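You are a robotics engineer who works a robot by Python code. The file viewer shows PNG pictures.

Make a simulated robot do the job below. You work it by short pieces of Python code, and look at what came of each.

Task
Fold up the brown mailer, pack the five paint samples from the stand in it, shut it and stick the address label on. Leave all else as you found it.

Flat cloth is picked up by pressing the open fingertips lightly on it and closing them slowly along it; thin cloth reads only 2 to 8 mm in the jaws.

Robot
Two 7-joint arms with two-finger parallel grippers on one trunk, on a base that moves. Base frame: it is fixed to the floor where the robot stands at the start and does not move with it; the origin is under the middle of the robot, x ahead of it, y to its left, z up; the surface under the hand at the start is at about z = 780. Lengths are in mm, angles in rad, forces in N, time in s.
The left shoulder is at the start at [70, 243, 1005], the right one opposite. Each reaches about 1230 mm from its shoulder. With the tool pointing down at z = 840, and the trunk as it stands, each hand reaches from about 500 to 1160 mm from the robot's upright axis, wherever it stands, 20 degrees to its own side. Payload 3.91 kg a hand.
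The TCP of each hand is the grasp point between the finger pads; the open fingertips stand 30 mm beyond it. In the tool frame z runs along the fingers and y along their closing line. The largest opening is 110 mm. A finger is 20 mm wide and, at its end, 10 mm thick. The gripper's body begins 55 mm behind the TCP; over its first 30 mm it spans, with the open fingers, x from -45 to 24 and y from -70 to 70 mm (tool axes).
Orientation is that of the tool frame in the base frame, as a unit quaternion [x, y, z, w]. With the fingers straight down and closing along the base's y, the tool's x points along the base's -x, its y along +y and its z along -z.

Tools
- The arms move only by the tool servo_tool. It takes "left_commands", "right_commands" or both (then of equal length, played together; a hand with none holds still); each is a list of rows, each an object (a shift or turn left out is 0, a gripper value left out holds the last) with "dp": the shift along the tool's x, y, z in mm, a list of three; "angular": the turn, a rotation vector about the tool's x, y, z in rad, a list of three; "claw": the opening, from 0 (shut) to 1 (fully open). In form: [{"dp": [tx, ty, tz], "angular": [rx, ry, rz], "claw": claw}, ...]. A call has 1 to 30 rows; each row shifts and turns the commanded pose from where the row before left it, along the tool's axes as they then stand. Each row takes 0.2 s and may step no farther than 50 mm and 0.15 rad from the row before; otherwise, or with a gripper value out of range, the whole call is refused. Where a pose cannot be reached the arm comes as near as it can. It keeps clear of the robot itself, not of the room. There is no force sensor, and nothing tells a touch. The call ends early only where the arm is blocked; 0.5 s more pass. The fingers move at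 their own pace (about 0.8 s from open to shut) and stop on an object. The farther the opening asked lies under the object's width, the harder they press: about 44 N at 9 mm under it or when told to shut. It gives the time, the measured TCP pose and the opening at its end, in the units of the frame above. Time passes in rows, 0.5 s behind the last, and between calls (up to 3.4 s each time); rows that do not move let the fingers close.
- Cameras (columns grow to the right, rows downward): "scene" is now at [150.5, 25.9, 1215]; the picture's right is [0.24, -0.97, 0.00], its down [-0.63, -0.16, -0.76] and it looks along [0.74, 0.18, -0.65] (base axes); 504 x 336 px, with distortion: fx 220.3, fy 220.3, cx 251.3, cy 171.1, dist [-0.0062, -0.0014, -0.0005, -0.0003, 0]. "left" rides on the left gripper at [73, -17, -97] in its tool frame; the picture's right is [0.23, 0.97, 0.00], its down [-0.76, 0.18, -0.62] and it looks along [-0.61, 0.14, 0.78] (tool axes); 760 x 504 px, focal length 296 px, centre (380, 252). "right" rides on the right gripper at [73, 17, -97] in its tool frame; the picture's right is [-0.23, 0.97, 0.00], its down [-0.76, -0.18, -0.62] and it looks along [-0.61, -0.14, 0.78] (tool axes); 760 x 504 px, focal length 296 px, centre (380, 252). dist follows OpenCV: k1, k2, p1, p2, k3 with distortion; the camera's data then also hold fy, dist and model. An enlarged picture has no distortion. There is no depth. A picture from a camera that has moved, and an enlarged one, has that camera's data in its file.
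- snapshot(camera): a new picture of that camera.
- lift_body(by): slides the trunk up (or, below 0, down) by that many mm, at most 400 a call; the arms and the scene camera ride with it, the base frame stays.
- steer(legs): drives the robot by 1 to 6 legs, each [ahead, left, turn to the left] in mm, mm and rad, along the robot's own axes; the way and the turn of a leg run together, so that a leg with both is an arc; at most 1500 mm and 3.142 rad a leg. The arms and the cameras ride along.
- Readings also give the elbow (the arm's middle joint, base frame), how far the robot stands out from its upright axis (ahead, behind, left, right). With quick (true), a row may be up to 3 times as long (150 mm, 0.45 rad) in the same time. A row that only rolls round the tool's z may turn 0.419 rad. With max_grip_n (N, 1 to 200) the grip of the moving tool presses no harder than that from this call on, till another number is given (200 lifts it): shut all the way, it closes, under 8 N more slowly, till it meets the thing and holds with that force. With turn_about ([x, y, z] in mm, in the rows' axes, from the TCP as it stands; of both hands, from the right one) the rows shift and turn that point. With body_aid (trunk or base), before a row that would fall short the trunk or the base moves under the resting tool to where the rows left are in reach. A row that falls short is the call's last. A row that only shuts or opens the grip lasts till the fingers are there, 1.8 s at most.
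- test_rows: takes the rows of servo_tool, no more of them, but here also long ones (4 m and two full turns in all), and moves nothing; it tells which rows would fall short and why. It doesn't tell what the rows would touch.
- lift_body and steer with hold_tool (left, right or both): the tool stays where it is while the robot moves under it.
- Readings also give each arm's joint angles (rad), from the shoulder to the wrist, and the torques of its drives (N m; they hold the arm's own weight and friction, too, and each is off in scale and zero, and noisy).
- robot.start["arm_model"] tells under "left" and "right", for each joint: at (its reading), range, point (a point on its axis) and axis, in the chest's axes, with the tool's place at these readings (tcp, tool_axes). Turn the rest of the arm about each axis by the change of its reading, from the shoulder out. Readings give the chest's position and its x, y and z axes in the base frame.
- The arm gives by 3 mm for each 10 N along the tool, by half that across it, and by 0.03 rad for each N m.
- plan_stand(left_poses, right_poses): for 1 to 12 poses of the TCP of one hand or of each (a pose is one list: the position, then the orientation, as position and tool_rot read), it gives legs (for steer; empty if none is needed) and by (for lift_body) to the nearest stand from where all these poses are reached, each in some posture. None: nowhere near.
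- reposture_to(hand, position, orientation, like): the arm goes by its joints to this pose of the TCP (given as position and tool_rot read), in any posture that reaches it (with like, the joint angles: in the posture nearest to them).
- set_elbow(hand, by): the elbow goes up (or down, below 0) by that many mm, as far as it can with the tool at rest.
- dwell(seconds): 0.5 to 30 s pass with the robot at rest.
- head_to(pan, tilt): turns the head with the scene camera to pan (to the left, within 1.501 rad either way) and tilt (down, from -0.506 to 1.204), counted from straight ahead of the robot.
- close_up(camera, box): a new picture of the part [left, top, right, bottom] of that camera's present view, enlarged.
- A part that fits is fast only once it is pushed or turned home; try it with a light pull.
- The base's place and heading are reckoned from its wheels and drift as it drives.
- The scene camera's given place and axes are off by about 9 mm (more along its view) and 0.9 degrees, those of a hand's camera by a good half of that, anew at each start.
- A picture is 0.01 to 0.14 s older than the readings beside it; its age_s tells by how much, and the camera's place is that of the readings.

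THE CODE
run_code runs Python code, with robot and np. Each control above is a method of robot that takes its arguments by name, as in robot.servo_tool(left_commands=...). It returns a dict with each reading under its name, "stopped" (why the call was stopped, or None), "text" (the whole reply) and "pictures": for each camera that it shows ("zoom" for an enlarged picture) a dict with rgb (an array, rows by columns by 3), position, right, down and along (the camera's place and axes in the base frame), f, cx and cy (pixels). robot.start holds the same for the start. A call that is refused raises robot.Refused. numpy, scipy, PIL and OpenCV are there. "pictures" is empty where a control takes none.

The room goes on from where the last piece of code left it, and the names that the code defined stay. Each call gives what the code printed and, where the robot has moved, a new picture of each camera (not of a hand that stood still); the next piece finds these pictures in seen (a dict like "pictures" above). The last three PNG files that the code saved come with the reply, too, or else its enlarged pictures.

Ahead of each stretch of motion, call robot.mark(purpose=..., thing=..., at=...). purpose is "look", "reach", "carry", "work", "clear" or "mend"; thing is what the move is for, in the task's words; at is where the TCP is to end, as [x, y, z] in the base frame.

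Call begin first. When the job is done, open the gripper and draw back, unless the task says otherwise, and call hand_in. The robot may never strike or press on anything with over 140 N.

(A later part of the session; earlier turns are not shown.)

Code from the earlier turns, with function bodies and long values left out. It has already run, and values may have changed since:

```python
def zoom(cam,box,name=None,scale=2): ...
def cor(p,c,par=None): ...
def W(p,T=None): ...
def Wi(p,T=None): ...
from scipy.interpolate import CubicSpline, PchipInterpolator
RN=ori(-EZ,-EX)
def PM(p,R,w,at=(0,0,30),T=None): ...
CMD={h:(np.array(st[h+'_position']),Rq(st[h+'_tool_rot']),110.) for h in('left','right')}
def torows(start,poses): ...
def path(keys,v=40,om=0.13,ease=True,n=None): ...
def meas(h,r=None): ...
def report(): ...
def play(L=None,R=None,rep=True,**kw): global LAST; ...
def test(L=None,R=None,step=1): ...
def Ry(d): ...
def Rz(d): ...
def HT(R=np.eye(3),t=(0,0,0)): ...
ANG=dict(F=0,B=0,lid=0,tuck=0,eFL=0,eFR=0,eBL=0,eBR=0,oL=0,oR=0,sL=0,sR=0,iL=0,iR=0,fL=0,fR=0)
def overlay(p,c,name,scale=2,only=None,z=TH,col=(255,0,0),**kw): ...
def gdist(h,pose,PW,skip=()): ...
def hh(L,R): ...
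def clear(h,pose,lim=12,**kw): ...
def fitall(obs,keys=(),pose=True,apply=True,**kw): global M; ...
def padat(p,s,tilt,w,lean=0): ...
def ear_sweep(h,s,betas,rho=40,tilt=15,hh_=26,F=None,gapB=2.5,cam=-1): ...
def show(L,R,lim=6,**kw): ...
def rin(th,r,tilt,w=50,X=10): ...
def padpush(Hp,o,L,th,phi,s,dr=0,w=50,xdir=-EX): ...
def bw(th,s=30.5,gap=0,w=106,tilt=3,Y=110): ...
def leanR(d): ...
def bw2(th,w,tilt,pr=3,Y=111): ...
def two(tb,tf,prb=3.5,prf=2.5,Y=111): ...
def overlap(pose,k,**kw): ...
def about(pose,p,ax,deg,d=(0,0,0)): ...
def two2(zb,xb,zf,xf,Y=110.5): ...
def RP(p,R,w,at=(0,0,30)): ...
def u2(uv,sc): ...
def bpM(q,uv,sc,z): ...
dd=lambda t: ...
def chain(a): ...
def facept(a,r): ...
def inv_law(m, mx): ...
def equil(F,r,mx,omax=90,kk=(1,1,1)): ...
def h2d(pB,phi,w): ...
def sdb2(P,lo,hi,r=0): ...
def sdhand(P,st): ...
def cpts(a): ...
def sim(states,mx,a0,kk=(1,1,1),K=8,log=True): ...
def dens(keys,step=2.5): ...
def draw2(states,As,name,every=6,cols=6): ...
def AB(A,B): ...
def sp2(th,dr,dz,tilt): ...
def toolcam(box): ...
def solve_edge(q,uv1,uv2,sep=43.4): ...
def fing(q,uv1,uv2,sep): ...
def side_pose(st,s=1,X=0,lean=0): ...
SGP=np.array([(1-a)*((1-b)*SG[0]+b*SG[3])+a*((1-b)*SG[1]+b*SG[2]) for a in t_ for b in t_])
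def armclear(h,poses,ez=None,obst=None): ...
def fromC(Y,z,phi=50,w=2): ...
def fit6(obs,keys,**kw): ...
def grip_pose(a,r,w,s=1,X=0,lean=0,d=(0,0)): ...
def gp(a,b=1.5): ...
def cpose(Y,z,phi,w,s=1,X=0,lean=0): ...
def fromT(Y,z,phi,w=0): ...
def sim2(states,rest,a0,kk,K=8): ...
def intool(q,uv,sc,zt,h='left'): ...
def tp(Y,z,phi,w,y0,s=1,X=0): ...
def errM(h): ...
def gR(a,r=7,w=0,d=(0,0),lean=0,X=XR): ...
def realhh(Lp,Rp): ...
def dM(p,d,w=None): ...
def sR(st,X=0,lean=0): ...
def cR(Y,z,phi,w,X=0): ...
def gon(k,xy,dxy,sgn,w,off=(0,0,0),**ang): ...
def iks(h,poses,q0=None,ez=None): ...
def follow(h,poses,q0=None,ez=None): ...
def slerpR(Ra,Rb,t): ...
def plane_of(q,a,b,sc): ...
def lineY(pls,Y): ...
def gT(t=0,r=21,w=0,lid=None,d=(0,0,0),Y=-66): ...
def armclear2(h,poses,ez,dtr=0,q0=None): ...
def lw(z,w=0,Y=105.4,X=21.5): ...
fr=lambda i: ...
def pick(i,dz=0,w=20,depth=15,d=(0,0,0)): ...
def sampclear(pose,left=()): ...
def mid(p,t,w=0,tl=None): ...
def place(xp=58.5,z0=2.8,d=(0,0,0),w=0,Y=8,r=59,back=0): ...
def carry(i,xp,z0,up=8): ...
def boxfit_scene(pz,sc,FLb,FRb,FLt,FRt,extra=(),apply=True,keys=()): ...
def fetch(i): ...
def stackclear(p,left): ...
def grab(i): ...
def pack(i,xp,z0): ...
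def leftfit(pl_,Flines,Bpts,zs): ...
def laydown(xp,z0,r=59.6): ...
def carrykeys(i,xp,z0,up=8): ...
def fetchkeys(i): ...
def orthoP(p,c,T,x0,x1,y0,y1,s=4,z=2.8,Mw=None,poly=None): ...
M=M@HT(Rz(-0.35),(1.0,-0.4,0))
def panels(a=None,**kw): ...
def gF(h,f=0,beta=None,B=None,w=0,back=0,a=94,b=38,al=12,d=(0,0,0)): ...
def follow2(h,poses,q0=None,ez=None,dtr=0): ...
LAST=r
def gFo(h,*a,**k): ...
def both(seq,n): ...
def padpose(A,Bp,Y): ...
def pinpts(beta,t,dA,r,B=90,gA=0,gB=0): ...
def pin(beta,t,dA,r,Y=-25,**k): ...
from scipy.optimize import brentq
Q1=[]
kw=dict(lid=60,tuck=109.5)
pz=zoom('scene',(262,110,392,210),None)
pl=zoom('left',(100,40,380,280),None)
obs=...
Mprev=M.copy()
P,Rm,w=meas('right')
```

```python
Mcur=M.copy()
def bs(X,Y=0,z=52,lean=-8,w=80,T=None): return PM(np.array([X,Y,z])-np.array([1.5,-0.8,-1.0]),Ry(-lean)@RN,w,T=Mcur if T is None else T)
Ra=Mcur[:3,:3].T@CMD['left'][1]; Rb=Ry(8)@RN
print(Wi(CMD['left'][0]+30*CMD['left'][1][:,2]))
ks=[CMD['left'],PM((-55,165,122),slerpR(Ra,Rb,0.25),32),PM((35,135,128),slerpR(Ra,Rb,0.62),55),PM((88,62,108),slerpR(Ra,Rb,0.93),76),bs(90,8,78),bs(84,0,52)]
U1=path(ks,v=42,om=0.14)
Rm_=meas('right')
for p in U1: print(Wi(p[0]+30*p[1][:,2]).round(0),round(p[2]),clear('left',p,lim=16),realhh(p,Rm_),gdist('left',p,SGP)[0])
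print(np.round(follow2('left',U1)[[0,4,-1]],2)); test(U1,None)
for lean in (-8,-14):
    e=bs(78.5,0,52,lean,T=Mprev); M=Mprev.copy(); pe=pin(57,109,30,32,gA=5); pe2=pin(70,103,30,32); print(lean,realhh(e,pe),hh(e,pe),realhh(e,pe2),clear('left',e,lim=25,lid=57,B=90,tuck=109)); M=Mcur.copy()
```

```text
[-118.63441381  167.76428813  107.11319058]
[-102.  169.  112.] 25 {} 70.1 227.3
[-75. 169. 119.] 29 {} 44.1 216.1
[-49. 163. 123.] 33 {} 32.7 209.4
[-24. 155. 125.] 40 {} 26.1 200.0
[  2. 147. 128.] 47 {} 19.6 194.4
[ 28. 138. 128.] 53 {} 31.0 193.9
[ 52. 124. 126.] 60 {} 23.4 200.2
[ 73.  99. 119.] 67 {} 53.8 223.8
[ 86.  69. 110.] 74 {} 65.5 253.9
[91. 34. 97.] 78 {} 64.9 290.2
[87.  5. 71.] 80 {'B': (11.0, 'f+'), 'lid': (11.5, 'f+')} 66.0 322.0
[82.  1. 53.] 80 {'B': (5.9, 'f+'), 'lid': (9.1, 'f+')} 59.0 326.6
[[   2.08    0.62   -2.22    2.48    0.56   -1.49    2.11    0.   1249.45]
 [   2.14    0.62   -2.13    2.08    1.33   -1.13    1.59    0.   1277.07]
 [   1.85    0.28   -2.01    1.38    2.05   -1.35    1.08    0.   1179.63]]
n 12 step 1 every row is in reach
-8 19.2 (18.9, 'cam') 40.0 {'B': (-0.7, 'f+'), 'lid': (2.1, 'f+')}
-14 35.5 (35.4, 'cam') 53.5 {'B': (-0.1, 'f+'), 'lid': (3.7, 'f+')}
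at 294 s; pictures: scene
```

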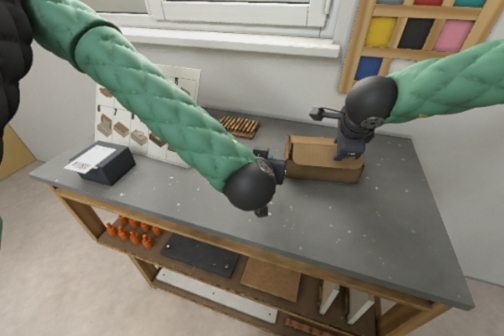

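```python
LEAN=-11; Rb=Ry(-LEAN)@RN
ks=[CMD['left'],PM((-55,185,118),slerpR(Ra,Rb,0.25),32),PM((40,160,124),slerpR(Ra,Rb,0.62),55),PM((94,75,106),slerpR(Ra,Rb,0.93),76),bs(93,10,78,LEAN),bs(83,0,55,LEAN)]
U1=path(ks,v=42,om=0.14)
cl=[(realhh(p,Rm_),clear('left',p,lim=12),gdist('left',p,SGP)[0]) for p in U1]; print(cl)
assert min(c[0] for c in cl)>25
robot.mark(purpose='mend',thing='mailer, as a backstop',at=[float(x) for x in U1[-1][0]])
r=play(L=U1)
pl=robot.snapshot(camera='left')['pictures']['left']; overlay(pl,'left','o1.png',scale=2)
pz=zoom('scene',(262,110,392,210),None); overlay(pz,'scene','o2.png',scale=3)
```

```text
[(np.float64(75.5), {}, 222.3), (np.float64(60.0), {}, 203.1), (np.float64(54.1), {}, 192.8), (np.float64(50.3), {}, 181.1), (np.float64(45.6), {}, 171.5), (np.float64(53.5), {}, 167.7), (np.float64(51.3), {}, 169.4), (np.float64(52.3), {}, 186.5), (np.float64(77.9), {}, 217.7), (np.float64(83.4), {}, 249.4), (np.float64(77.3), {}, 288.9), (np.float64(74.6), {}, 320.7), (np.float64(67.9), {'B': (4.9, 'f+'), 'lid': (8.3, 'f+')}, 326.6)]
left tipM [84.5  0.9 54.9] err(M) [ 2.8 -0.  -1. ] rot [ 0.2 -0.5  0. ] w 80.0 elbow [ 662.  293. 1178.] q [ 1.85  0.28 -1.99  1.37  2.07 -1.39  1.08]
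right tipM [-63.5 -26.9 112.4] err(M) [1.  0.1 1.5] rot [-0.1 -0.1  0.1] w 38.3 elbow [ 717. -600. 1294.] q [ 2.18  0.61 -2.17  2.22 -1.92  1.05  0.04]
at 298 s; pictures: scene, left, o1.png, o2.png
```

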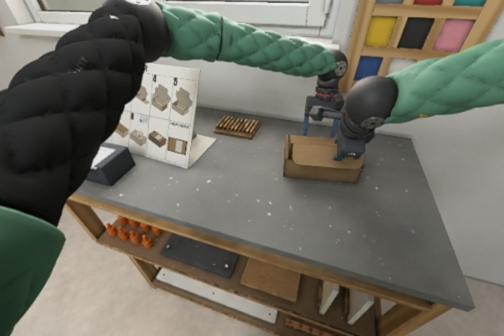

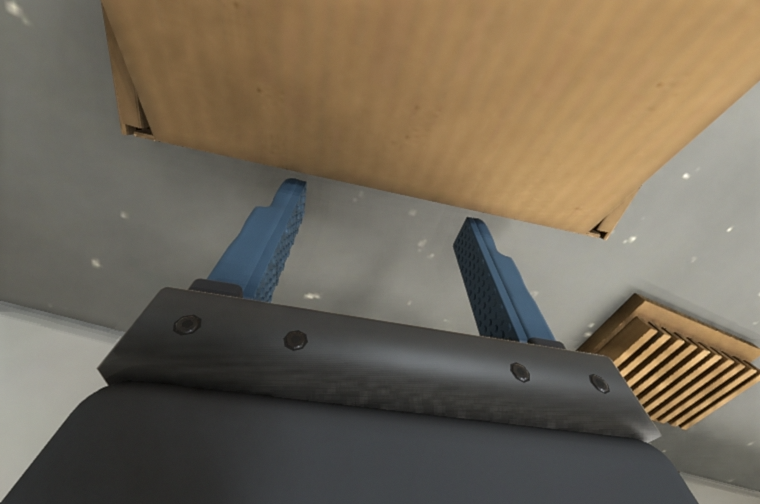

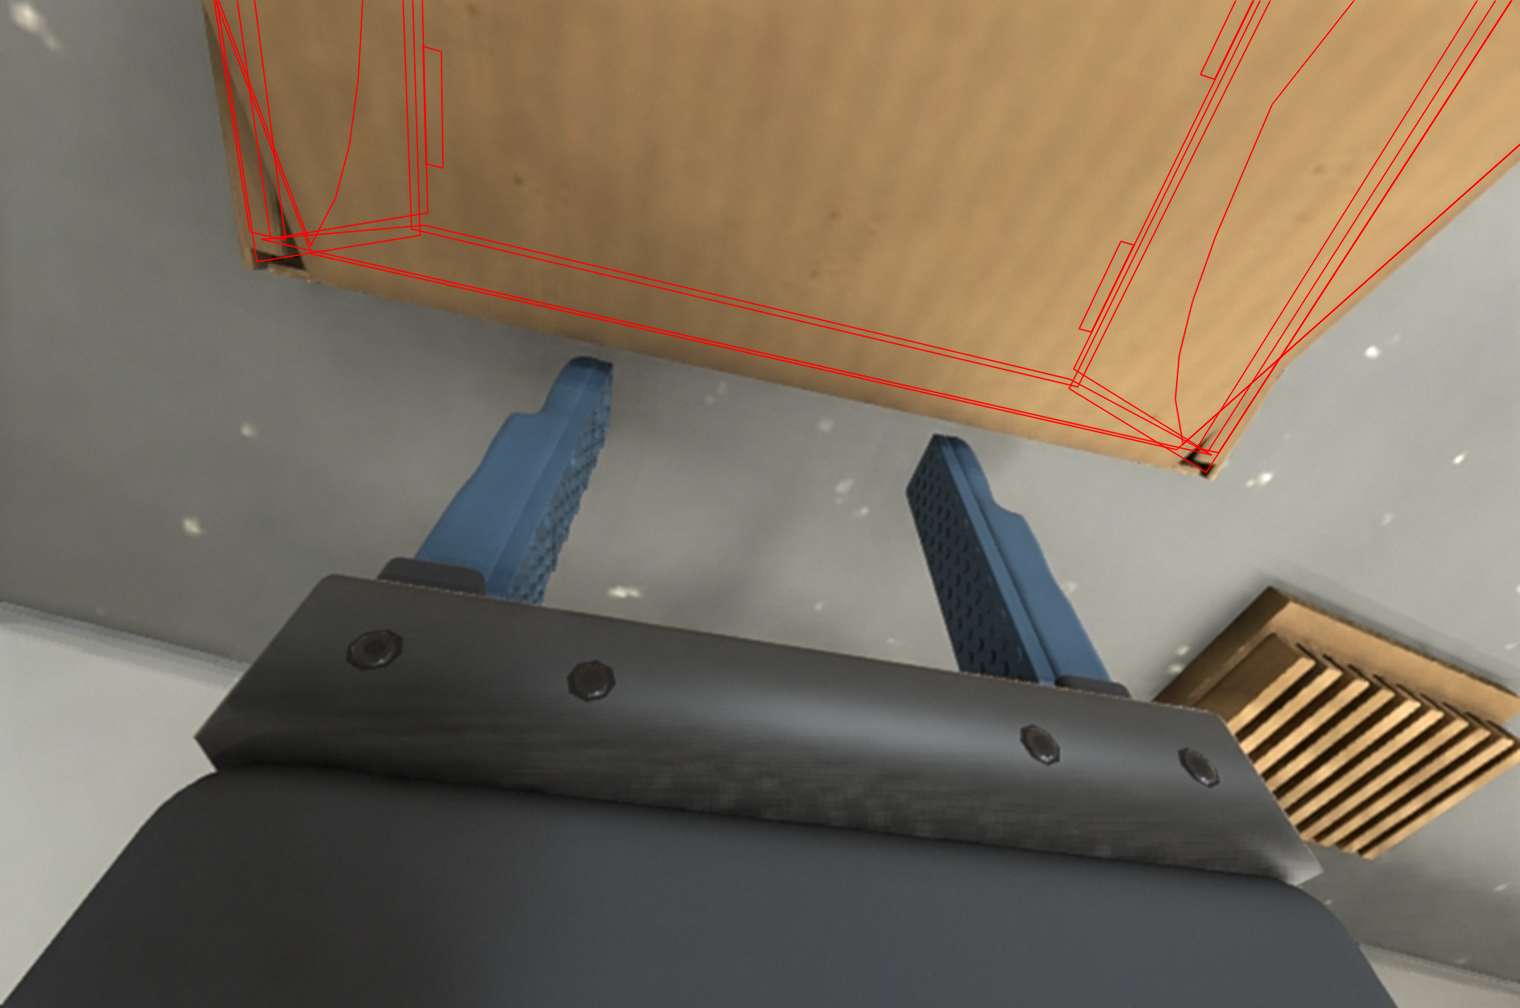

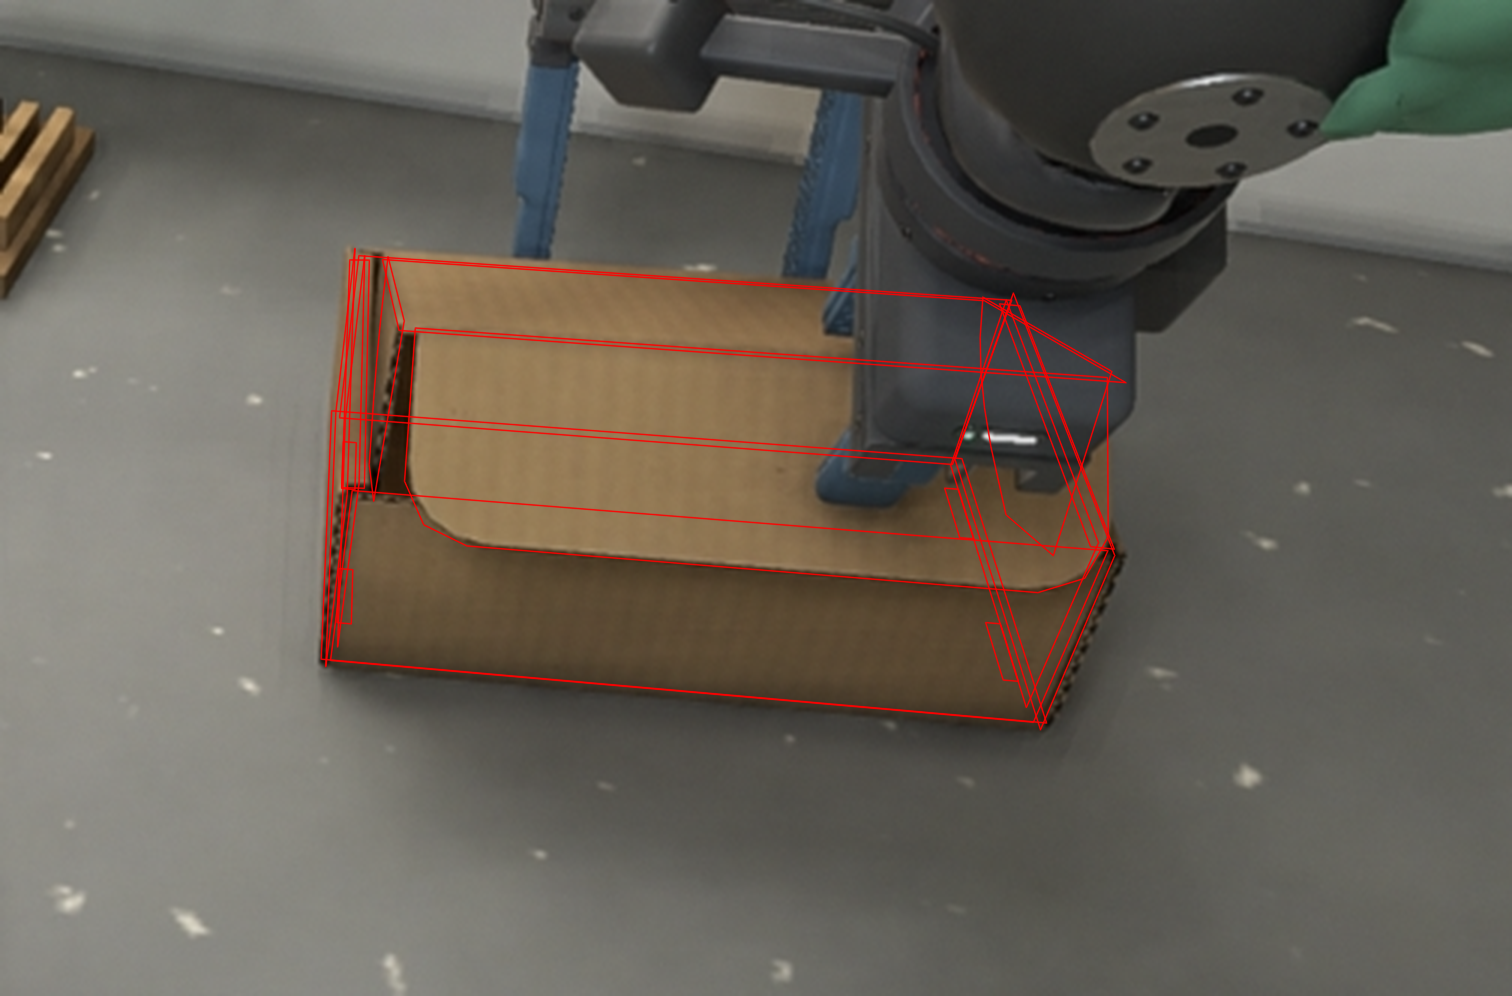

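```python
def Mu(u):
    y0=np.degrees(np.arctan2(Mcur[1,0],Mcur[0,0]))+0.4; y1=np.degrees(np.arctan2(Mprev[1,0],Mprev[0,0]))
    d=Mcur[:3,0]*25
    return HT(Rz(y0+(y1-y0)*u),Mcur[:3,3]-d*u)
def Bpose(Bp,lean,w,T,Y=-26.5):
    R_=Ry(-lean)@Rz(-90)@RN; n=np.array([np.cos(np.radians(lean)),0,np.sin(np.radians(lean))])
    p=W(np.array([Bp[0],Y,Bp[1]])+n*w/2-np.array([0.3,0.3,1.3]),T); Rb_=Mprev[:3,:3]@R_
    return (p-30*Rb_[:,2],Rb_,float(w))
US=np.array([0,.25,.5,.75,1]); BE=PchipInterpolator(US,[66.5,65,61.5,58.7,57]); TT=PchipInterpolator(US,[59.5,71,84,97,108])
VL=[bs(79.5,0,55,LEAN)]; VR=[CMD['right']]
for k in range(1,9):
    u=k/8; T=Mu(u); A_,B_=pinpts(float(BE(u)),float(TT(u)),30,32.5,B=89,gB=-0.4)
    w=min(38.5+3.5*k,45.5); VR.append(Bpose(B_,32+3*u,w,T)); VL.append(bs(77.5,0,55,LEAN,T=T))
    M=T; kw=dict(B=89,lid=float(BE(u))+1,tuck=float(TT(u))); tip=(panels(**kw)['tuck'][0]@np.array([326,0,2.8,1]))[[0,2]]
    print(k,B_.round(1),'tip',tip.round(1),clear('right',VR[-1],lim=12,**kw),realhh(VL[-1],VR[-1]),(Mcur[:3,:3].T@(VR[-1][0]-VR[-2][0])).round(1),(Mcur[:3,:3].T@(VL[-1][0]-VL[-2][0])).round(1))
M=Mcur.copy()
```

```text
1 [-75.7 101.6] tip [-96.4  80.4] {'lid': (3.2, 'f+'), 'tuck': (-1.0, 'f-')} 56.3 [3.  0.1 0.6] [-5.1  0.1  0. ]
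2 [-73.  101.4] tip [-91.7  78.5] {'lid': (5.2, 'f+'), 'tuck': (-0.7, 'f-')} 50.8 [0.7 0.3 0.8] [-3.1 -0.4  0. ]
3 [-69.4 102.9] tip [-86.2  78.5] {'lid': (5.0, 'f+'), 'tuck': (-0.4, 'f-')} 47.3 [0.1 0.3 1.5] [-3.1 -0.4  0. ]
4 [-65.4 105. ] tip [-80.1  79.3] {'lid': (5.4, 'f+'), 'tuck': (-0.1, 'f-')} 43.1 [0.5 0.2 2.1] [-3.1 -0.4  0. ]
5 [-61.3 106.4] tip [-73.6  79.5] {'lid': (5.7, 'f+'), 'tuck': (0.2, 'f-')} 39.2 [0.6 0.2 1.4] [-3.1 -0.4  0. ]
6 [-57.3 107.5] tip [-67.2  79.6] {'lid': (6.4, 'f+'), 'tuck': (0.3, 'f-')} 35.5 [0.5 0.1 1.1] [-3.1 -0.4  0. ]
7 [-53.6 108.2] tip [-61.2  79.6] {'lid': (7.2, 'f+'), 'tuck': (0.3, 'f-')} 32.4 [0.1 0.1 0.8] [-3.1 -0.4  0. ]
8 [-50.3 108.8] tip [-55.6  79.7] {'lid': (8.4, 'f+'), 'tuck': (0.4, 'f-')} 29.6 [-0.2  0.1  0.6] [-3.1 -0.4  0. ]
at 298 s; pictures: none, as the robot has not moved
```

```python
robot.mark(purpose='work',thing='tuck flap of the mailer',at=[float(x) for x in VR[-1][0]])
r=play(L=VL[:6],R=VR[:6])
M=Mu(5/8); kw=dict(B=89,lid=float(BE(5/8))+1,tuck=float(TT(5/8))); print(kw)
pz=zoom('scene',(262,110,392,210),None); overlay(pz,'scene','o2.png',scale=3,**kw)
pr=robot.snapshot(camera='right')['pictures']['right']; overlay(pr,'right','o1.png',scale=2,**kw)
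pl=robot.snapshot(camera='left')['pictures']['left']; overlay(pl,'left','o3.png',scale=2,**kw)
```

```text
left tipM [66.1 -0.9 56.9] err(M) [ 5.2 -0.2  1. ] rot [ 0.1 -0.9  0.7] w 80.0 elbow [ 657.  302. 1183.] q [ 1.86  0.29 -1.98  1.43  2.06 -1.38  1.11]
right tipM [-59.7 -26.9 119.4] err(M) [-0.8 -0.9  1.8] rot [-0.2  0.3  0.5] w 45.6 elbow [ 716. -597. 1295.] q [ 2.18  0.61 -2.17  2.22 -1.95  1.06  0.05]
{'B': 89, 'lid': 60.97555555555556, 'tuck': 90.63541666666666}
at 300 s; pictures: scene, right, left, o2.png, o1.png, o3.png
```

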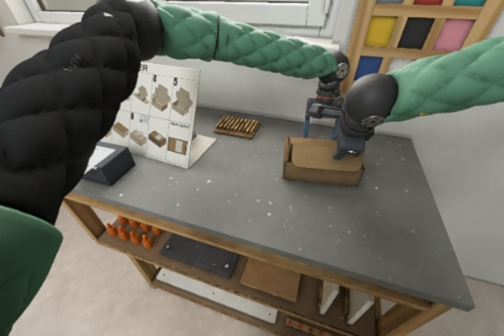

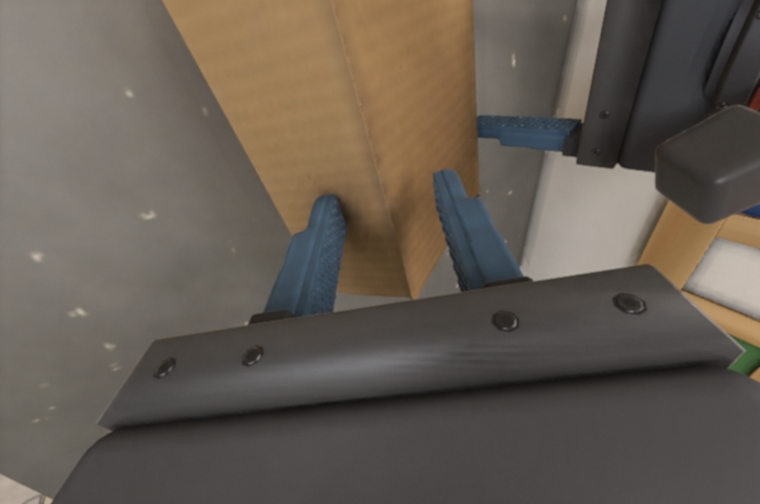

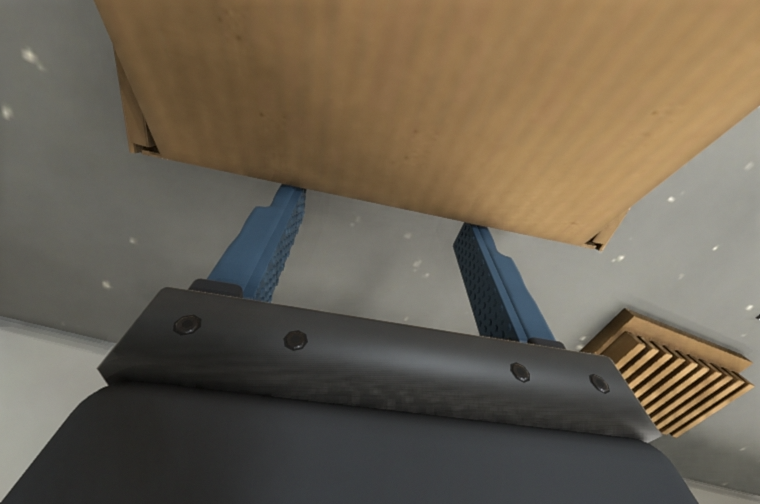

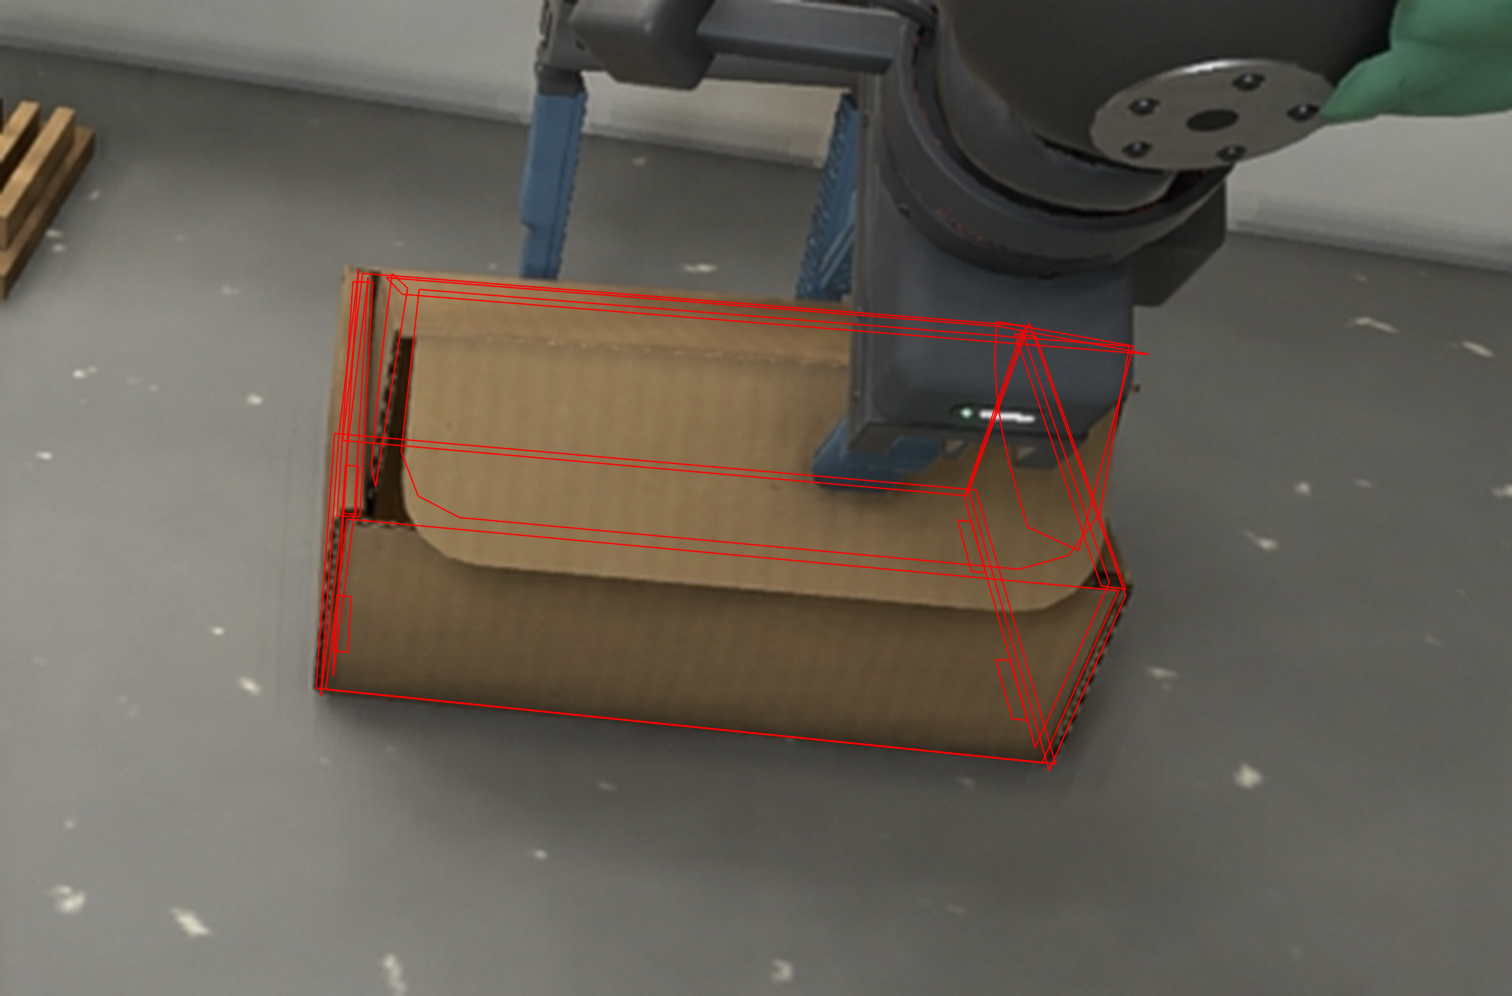

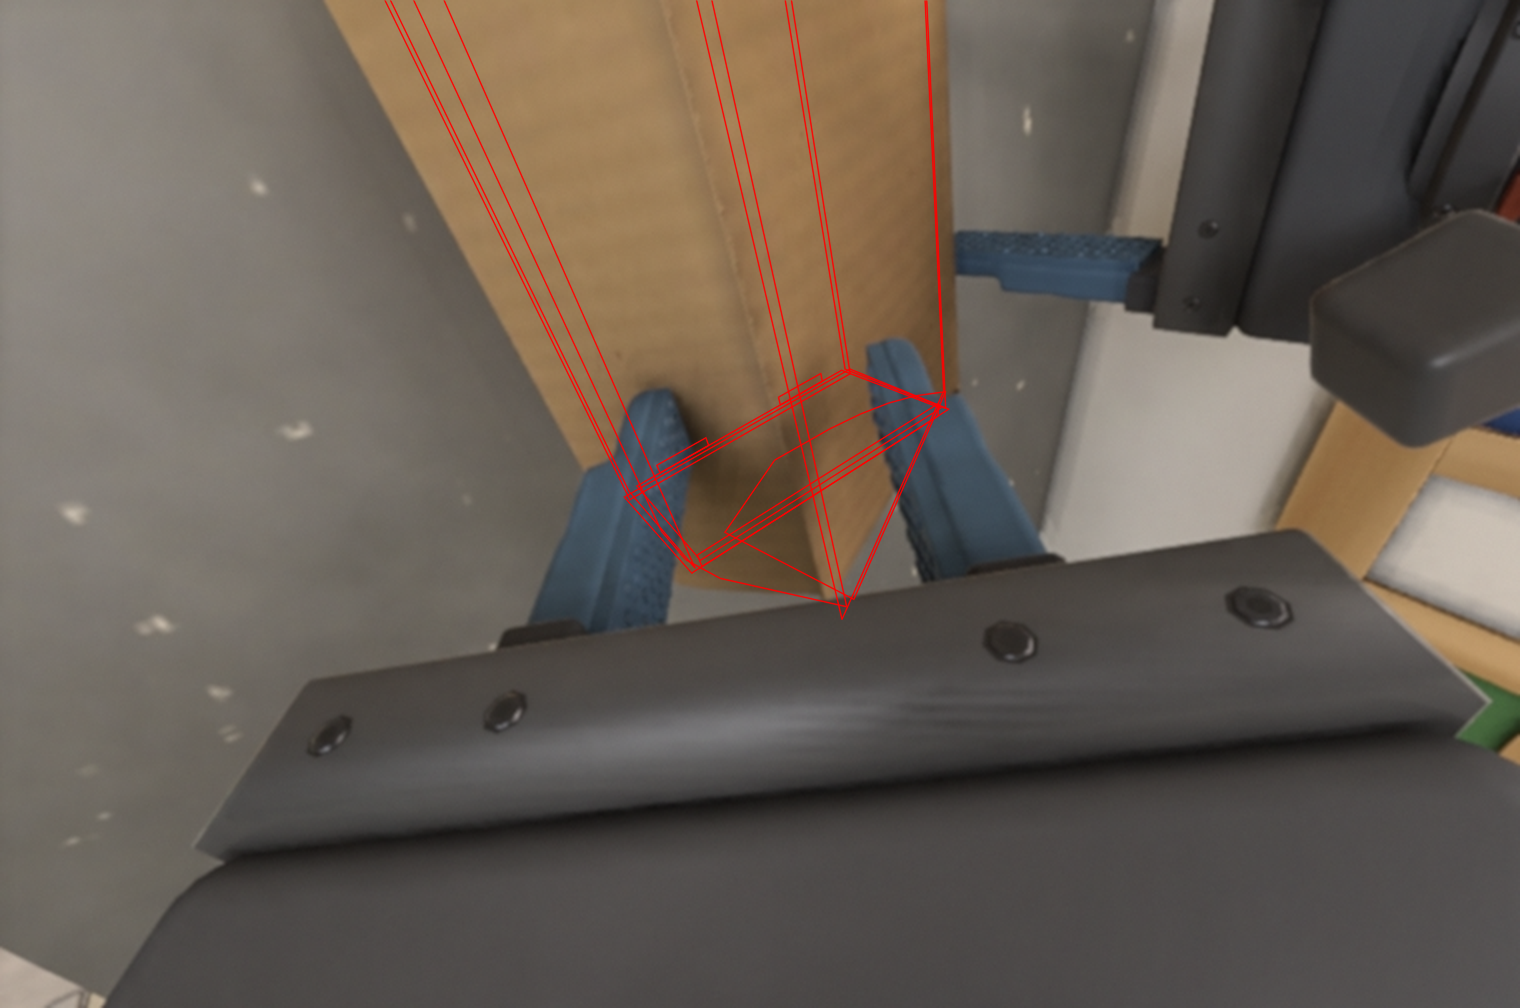

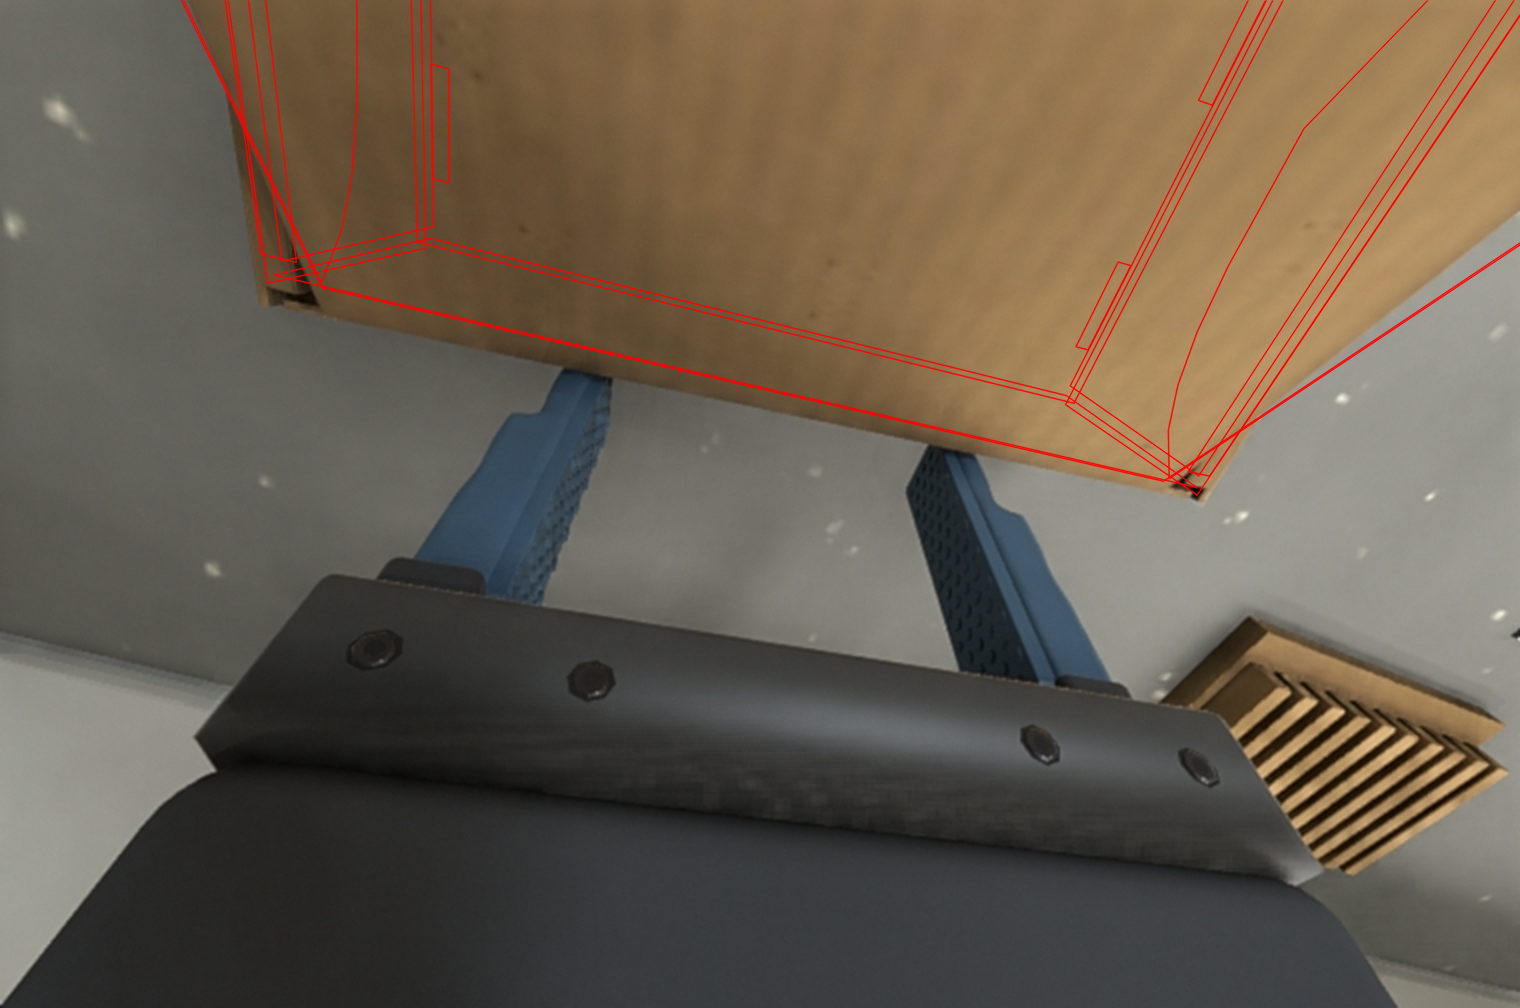

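```python
obs=[(pz,'scene','base',(-68,-109.7,0),(1051,766),3),(pz,'scene','base',(-68,109.7,0),(316,690),3),(pz,'scene','oR',(-68,-176.5,0),(1132,588),3),(pz,'scene','oL',(68,176.5,0),(346,268),3),(pz,'scene','oL',(-68,176.5,0),(334,517),3),
(pz,'scene','lid',(264,97.5,1.4),(397,332),3),(pz,'scene','lid',(264,-97.5,1.4),(1137,388),3),(pz,'scene','tuck',(326,72,1.4),(478,566),3),(pz,'scene','tuck',(326,-72,1.4),(1028,611),3),
(pl,'left','oR',(68,-176.5,0),(261,305),2),(pl,'left','oL',(68,176.5,0),(1206,502),2),(pl,'left','B',(134.5,-97.5,0),(320,314),2),(pl,'left','B',(134.5,97.5,0),(1168,494),2),(pr,'right','lid',(264,-97.5,0),(824,597),2)]
fitall(obs,keys=('lid','tuck','B'),apply=True,lid=66,tuck=72,B=90)
def padinfo():
    P,Rm,w=meas('right'); P_=panels()
    for sg in(1,-1):
        p=Wi(P+Rm@np.array([0,sg*w/2,30]))
        print(p.round(1),'lid frame',(np.linalg.inv(P_['lid'][0])@np.r_[p,1])[:3].round(1),'tuck frame',(np.linalg.inv(P_['tuck'][0])@np.r_[p,1])[:3].round(1))
    print('fold',(P_['tuck'][0]@np.array([264,0,1.4,1]))[[0,2]].round(1),'tip',(P_['tuck'][0]@np.array([326,0,1.4,1]))[[0,2]].round(1)); report()
padinfo()
overlay(pr,'right','o1.png',scale=2)
pz3=zoom('right',(270,150,430,310),'z1.png',2)
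```

```text
shift [3.16 0.35 0.74] {'lid': 65.4, 'tuck': 66.3, 'B': 90.2} res [ 1.4 -0.6 -1.   1.3  0.8 -0.6 -0.2 -0.8 -0.2  0.2  0.4  0.3  0.4  0.2 -0.9 -1.  -0.1 -0.2  0.  -0.2  0.2  0.4  1.4  0.5 -0.8 -0.1 -1.1  2.9]
M [906.6 -69.7] 17.85
[-28.1 -27.8 132. ] lid frame [246.3 -27.8 -16.6] tuck frame [240.4 -27.8  10.4]
[-66.  -27.1 106.8] lid frame [270.4 -27.1  22.1] tuck frame [285.5 -27.1   3.8]
fold [-51.6 122.9] tip [-97.8  81.5]
left tipM [78.5 -0.7 56.9] err(M) [ 5.2 -0.2  1. ] rot [ 0.1 -0.9  0.7] w 80.0 elbow [ 657.  302. 1183.] q [ 1.86  0.29 -1.98  1.43  2.06 -1.38  1.11]
right tipM [-47.  -27.4 119.4] err(M) [-0.8 -0.9  1.8] rot [-0.2  0.3  0.5] w 45.6 elbow [ 716. -597. 1295.] q [ 2.18  0.61 -2.17  2.22 -1.95  1.06  0.05]
at 300 s; pictures: o1.png, z1.png
```

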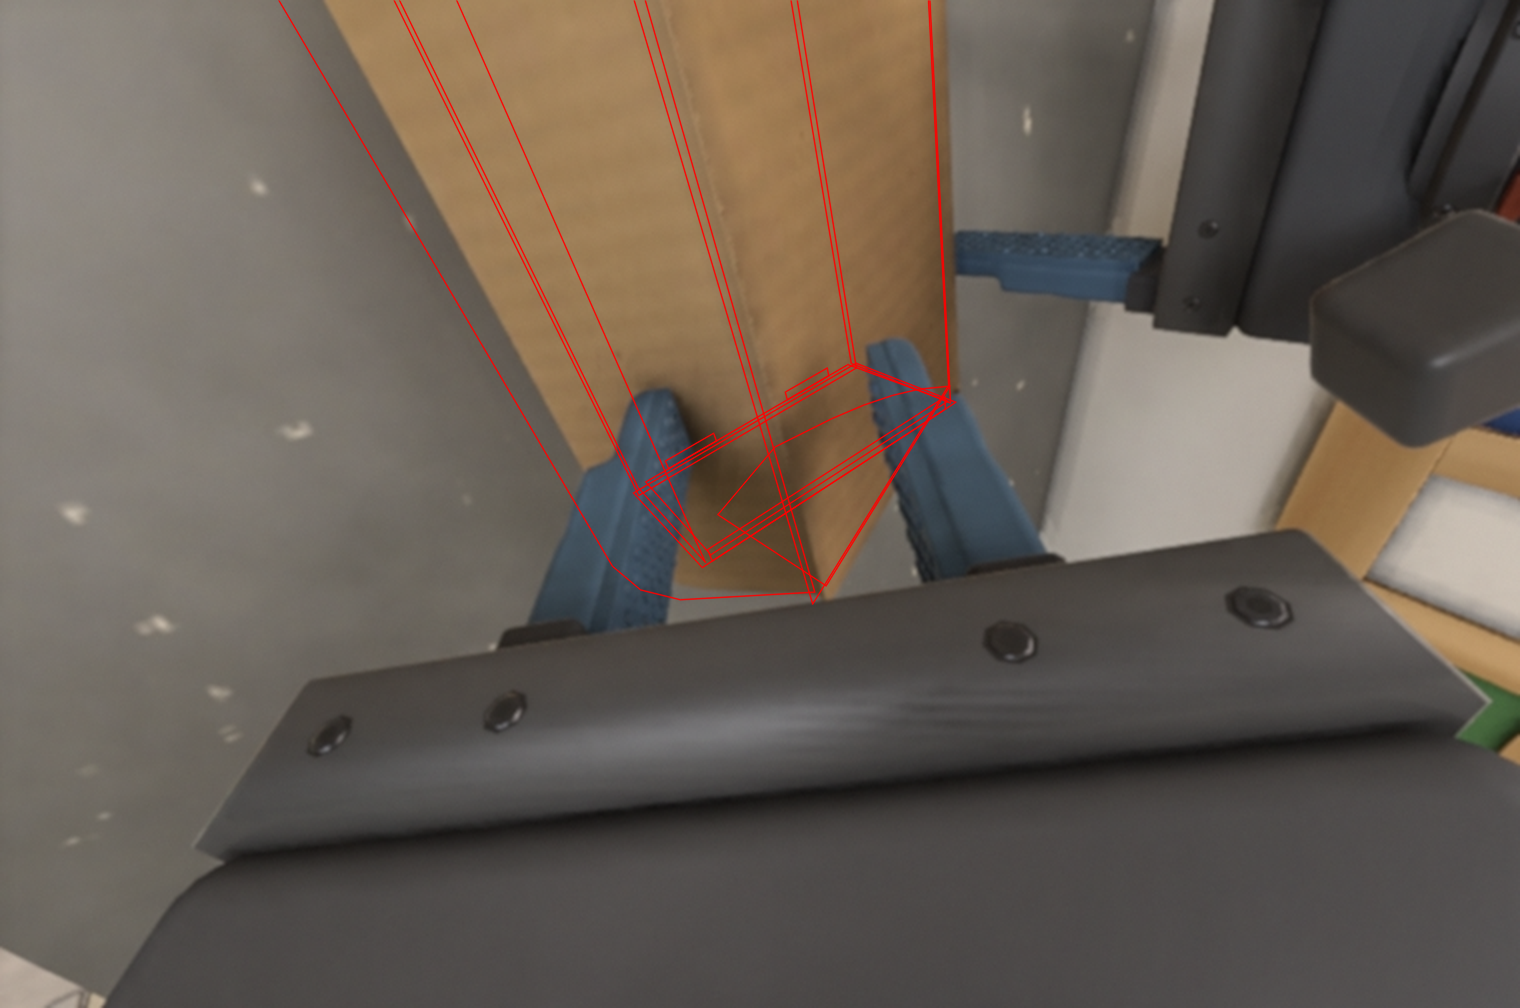

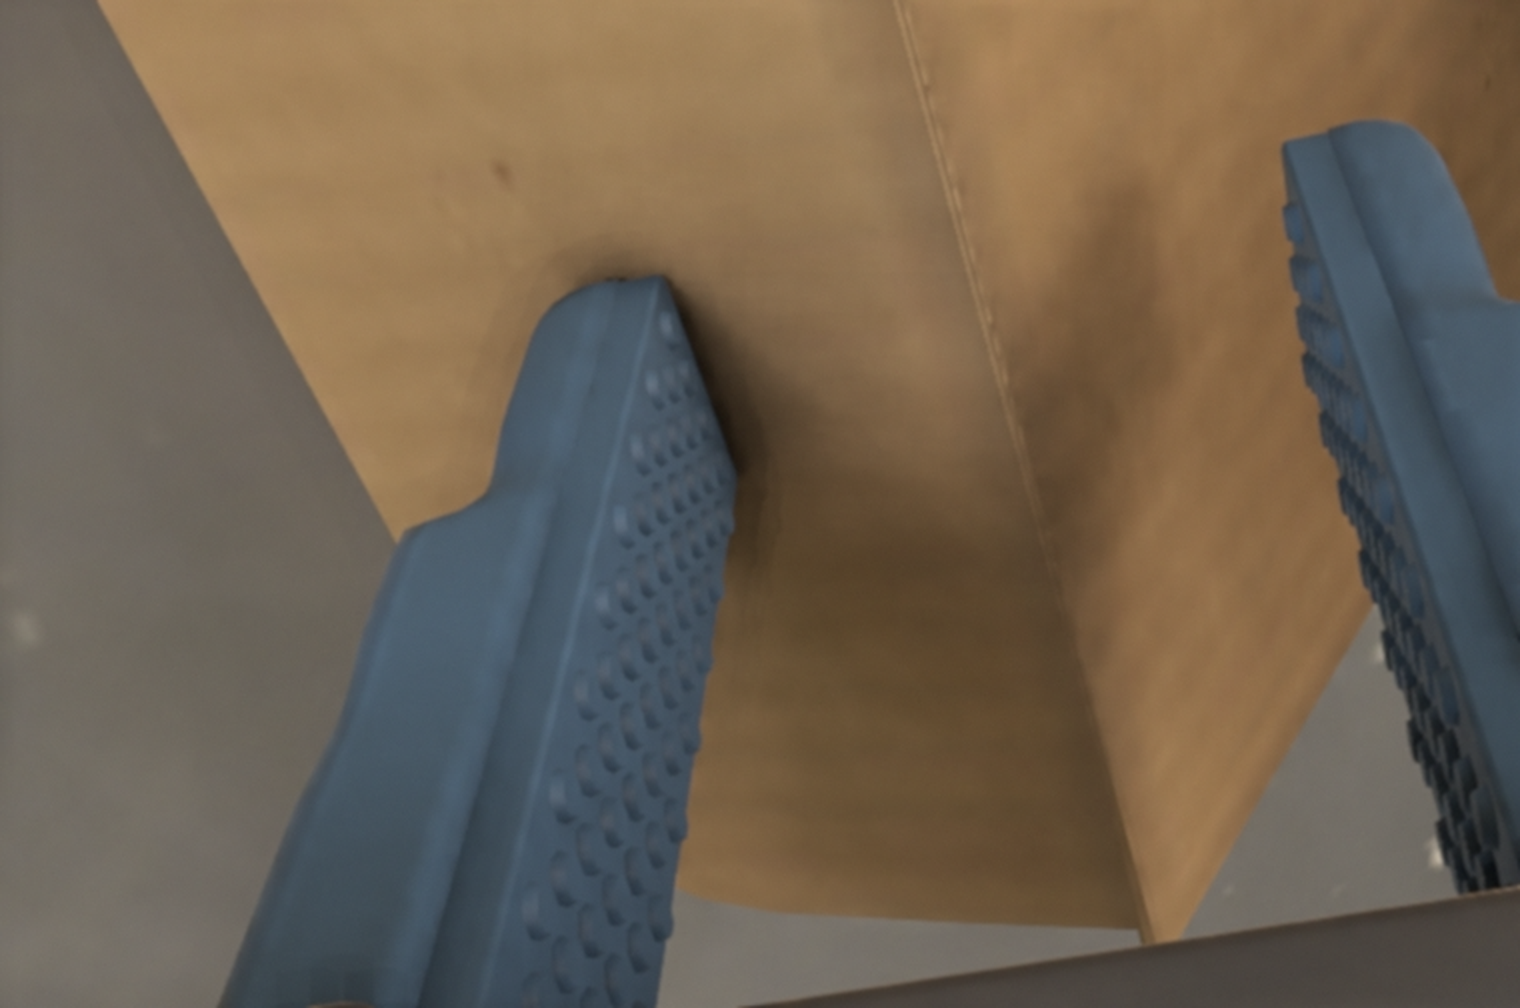

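```python
def edges(pr,pz,tipR,foldR,tipS,foldS,Y=-25,scR=2,scS=3):
    q=cor(pr,'right'); s_=cor(pz,'scene')
    tp_=lineY([plane_of(q,*tipR,scR),plane_of(s_,*tipS,scS)],Y); fo=lineY([plane_of(q,*foldR,scR),plane_of(s_,*foldS,scS)],Y)
    print('tip',tp_.round(1),'fold',fo.round(1),'len',np.linalg.norm(tp_-fo).round(1))
    # with known lengths, from the hand camera alone
    H=(panels()['lid'][0]@np.array([134.5,0,1.4,1]))[[0,2]]
    n,o=plane_of(q,*foldR,scR); be=brentq(lambda b:n@(np.array([H[0]-130.5*np.sin(np.radians(b)),Y,H[1]+0.8+130.5*np.cos(np.radians(b))])-o),30,100)
    F=H+129.5*np.array([-np.sin(np.radians(be)),np.cos(np.radians(be))]); n,o=plane_of(q,*tipR,scR)
    ts=np.arange(30,125,0.5); e=[n@(np.array([F[0]-62*np.sin(np.radians(be+t))+1.4*np.cos(np.radians(be+t)),Y,F[1]+62*np.cos(np.radians(be+t))+1.4*np.sin(np.radians(be+t))])-o) for t in ts]
    print('beta',round(be,1),'tuck',ts[np.where(np.diff(np.sign(e)))[0]])
edges(pr,pz,[(325,0),(585,468)],[(664,0),(781,420)],[(478,566),(1028,611)],[(420,336),(845,365)])
```

```text
tip [-88.9  73.8] fold [-45.2 119.3] len 63.1
beta 63.2 tuck [77.5]
at 300 s; pictures: none, as the robot has not moved
```

```python
ANG.update(lid=64.8,tuck=75,B=90.2)
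Mfit=M.copy()
L_=[dM(CMD['left'],(-3,0,0)),dM(CMD['left'],(-6,0,0)),dM(CMD['left'],(-7.5,0,0)),dM(CMD['left'],(-9,0,0))]
R_=[dM(CMD['right'],(0,0,-0.5)),dM(CMD['right'],(0,0,0)),dM(CMD['right'],(0,0,3)),dM(CMD['right'],(0,0,6.5))]
r=play(L=L_,R=R_)
M=Mfit@HT(np.eye(3),(-8.5,0,0))
pz=zoom('scene',(262,110,392,210),None); overlay(pz,'scene','o2.png',scale=3,lid=61,tuck=90)
pr=robot.snapshot(camera='right')['pictures']['right']; overlay(pr,'right','o1.png',scale=2,lid=61,tuck=90)
pl=robot.snapshot(camera='left')['pictures']['left']; overlay(pl,'left','o3.png',scale=2,lid=61,tuck=90)
```

```text
left tipM [69.4  1.  55.8] err(M) [ 5.1  1.5 -0.1] rot [ 0.2 -0.9  0.7] w 80.0 elbow [ 656.  305. 1185.] q [ 1.86  0.3  -1.98  1.46  2.05 -1.37  1.13]
right tipM [-46.9 -26.  126.7] err(M) [-0.5  0.5  2.6] rot [-0.1  0.4  0.4] w 45.7 elbow [ 708. -601. 1295.] q [ 2.19  0.61 -2.16  2.22 -1.93  1.06  0.04]
at 301 s; pictures: scene, right, left, o2.png, o1.png, o3.png
```

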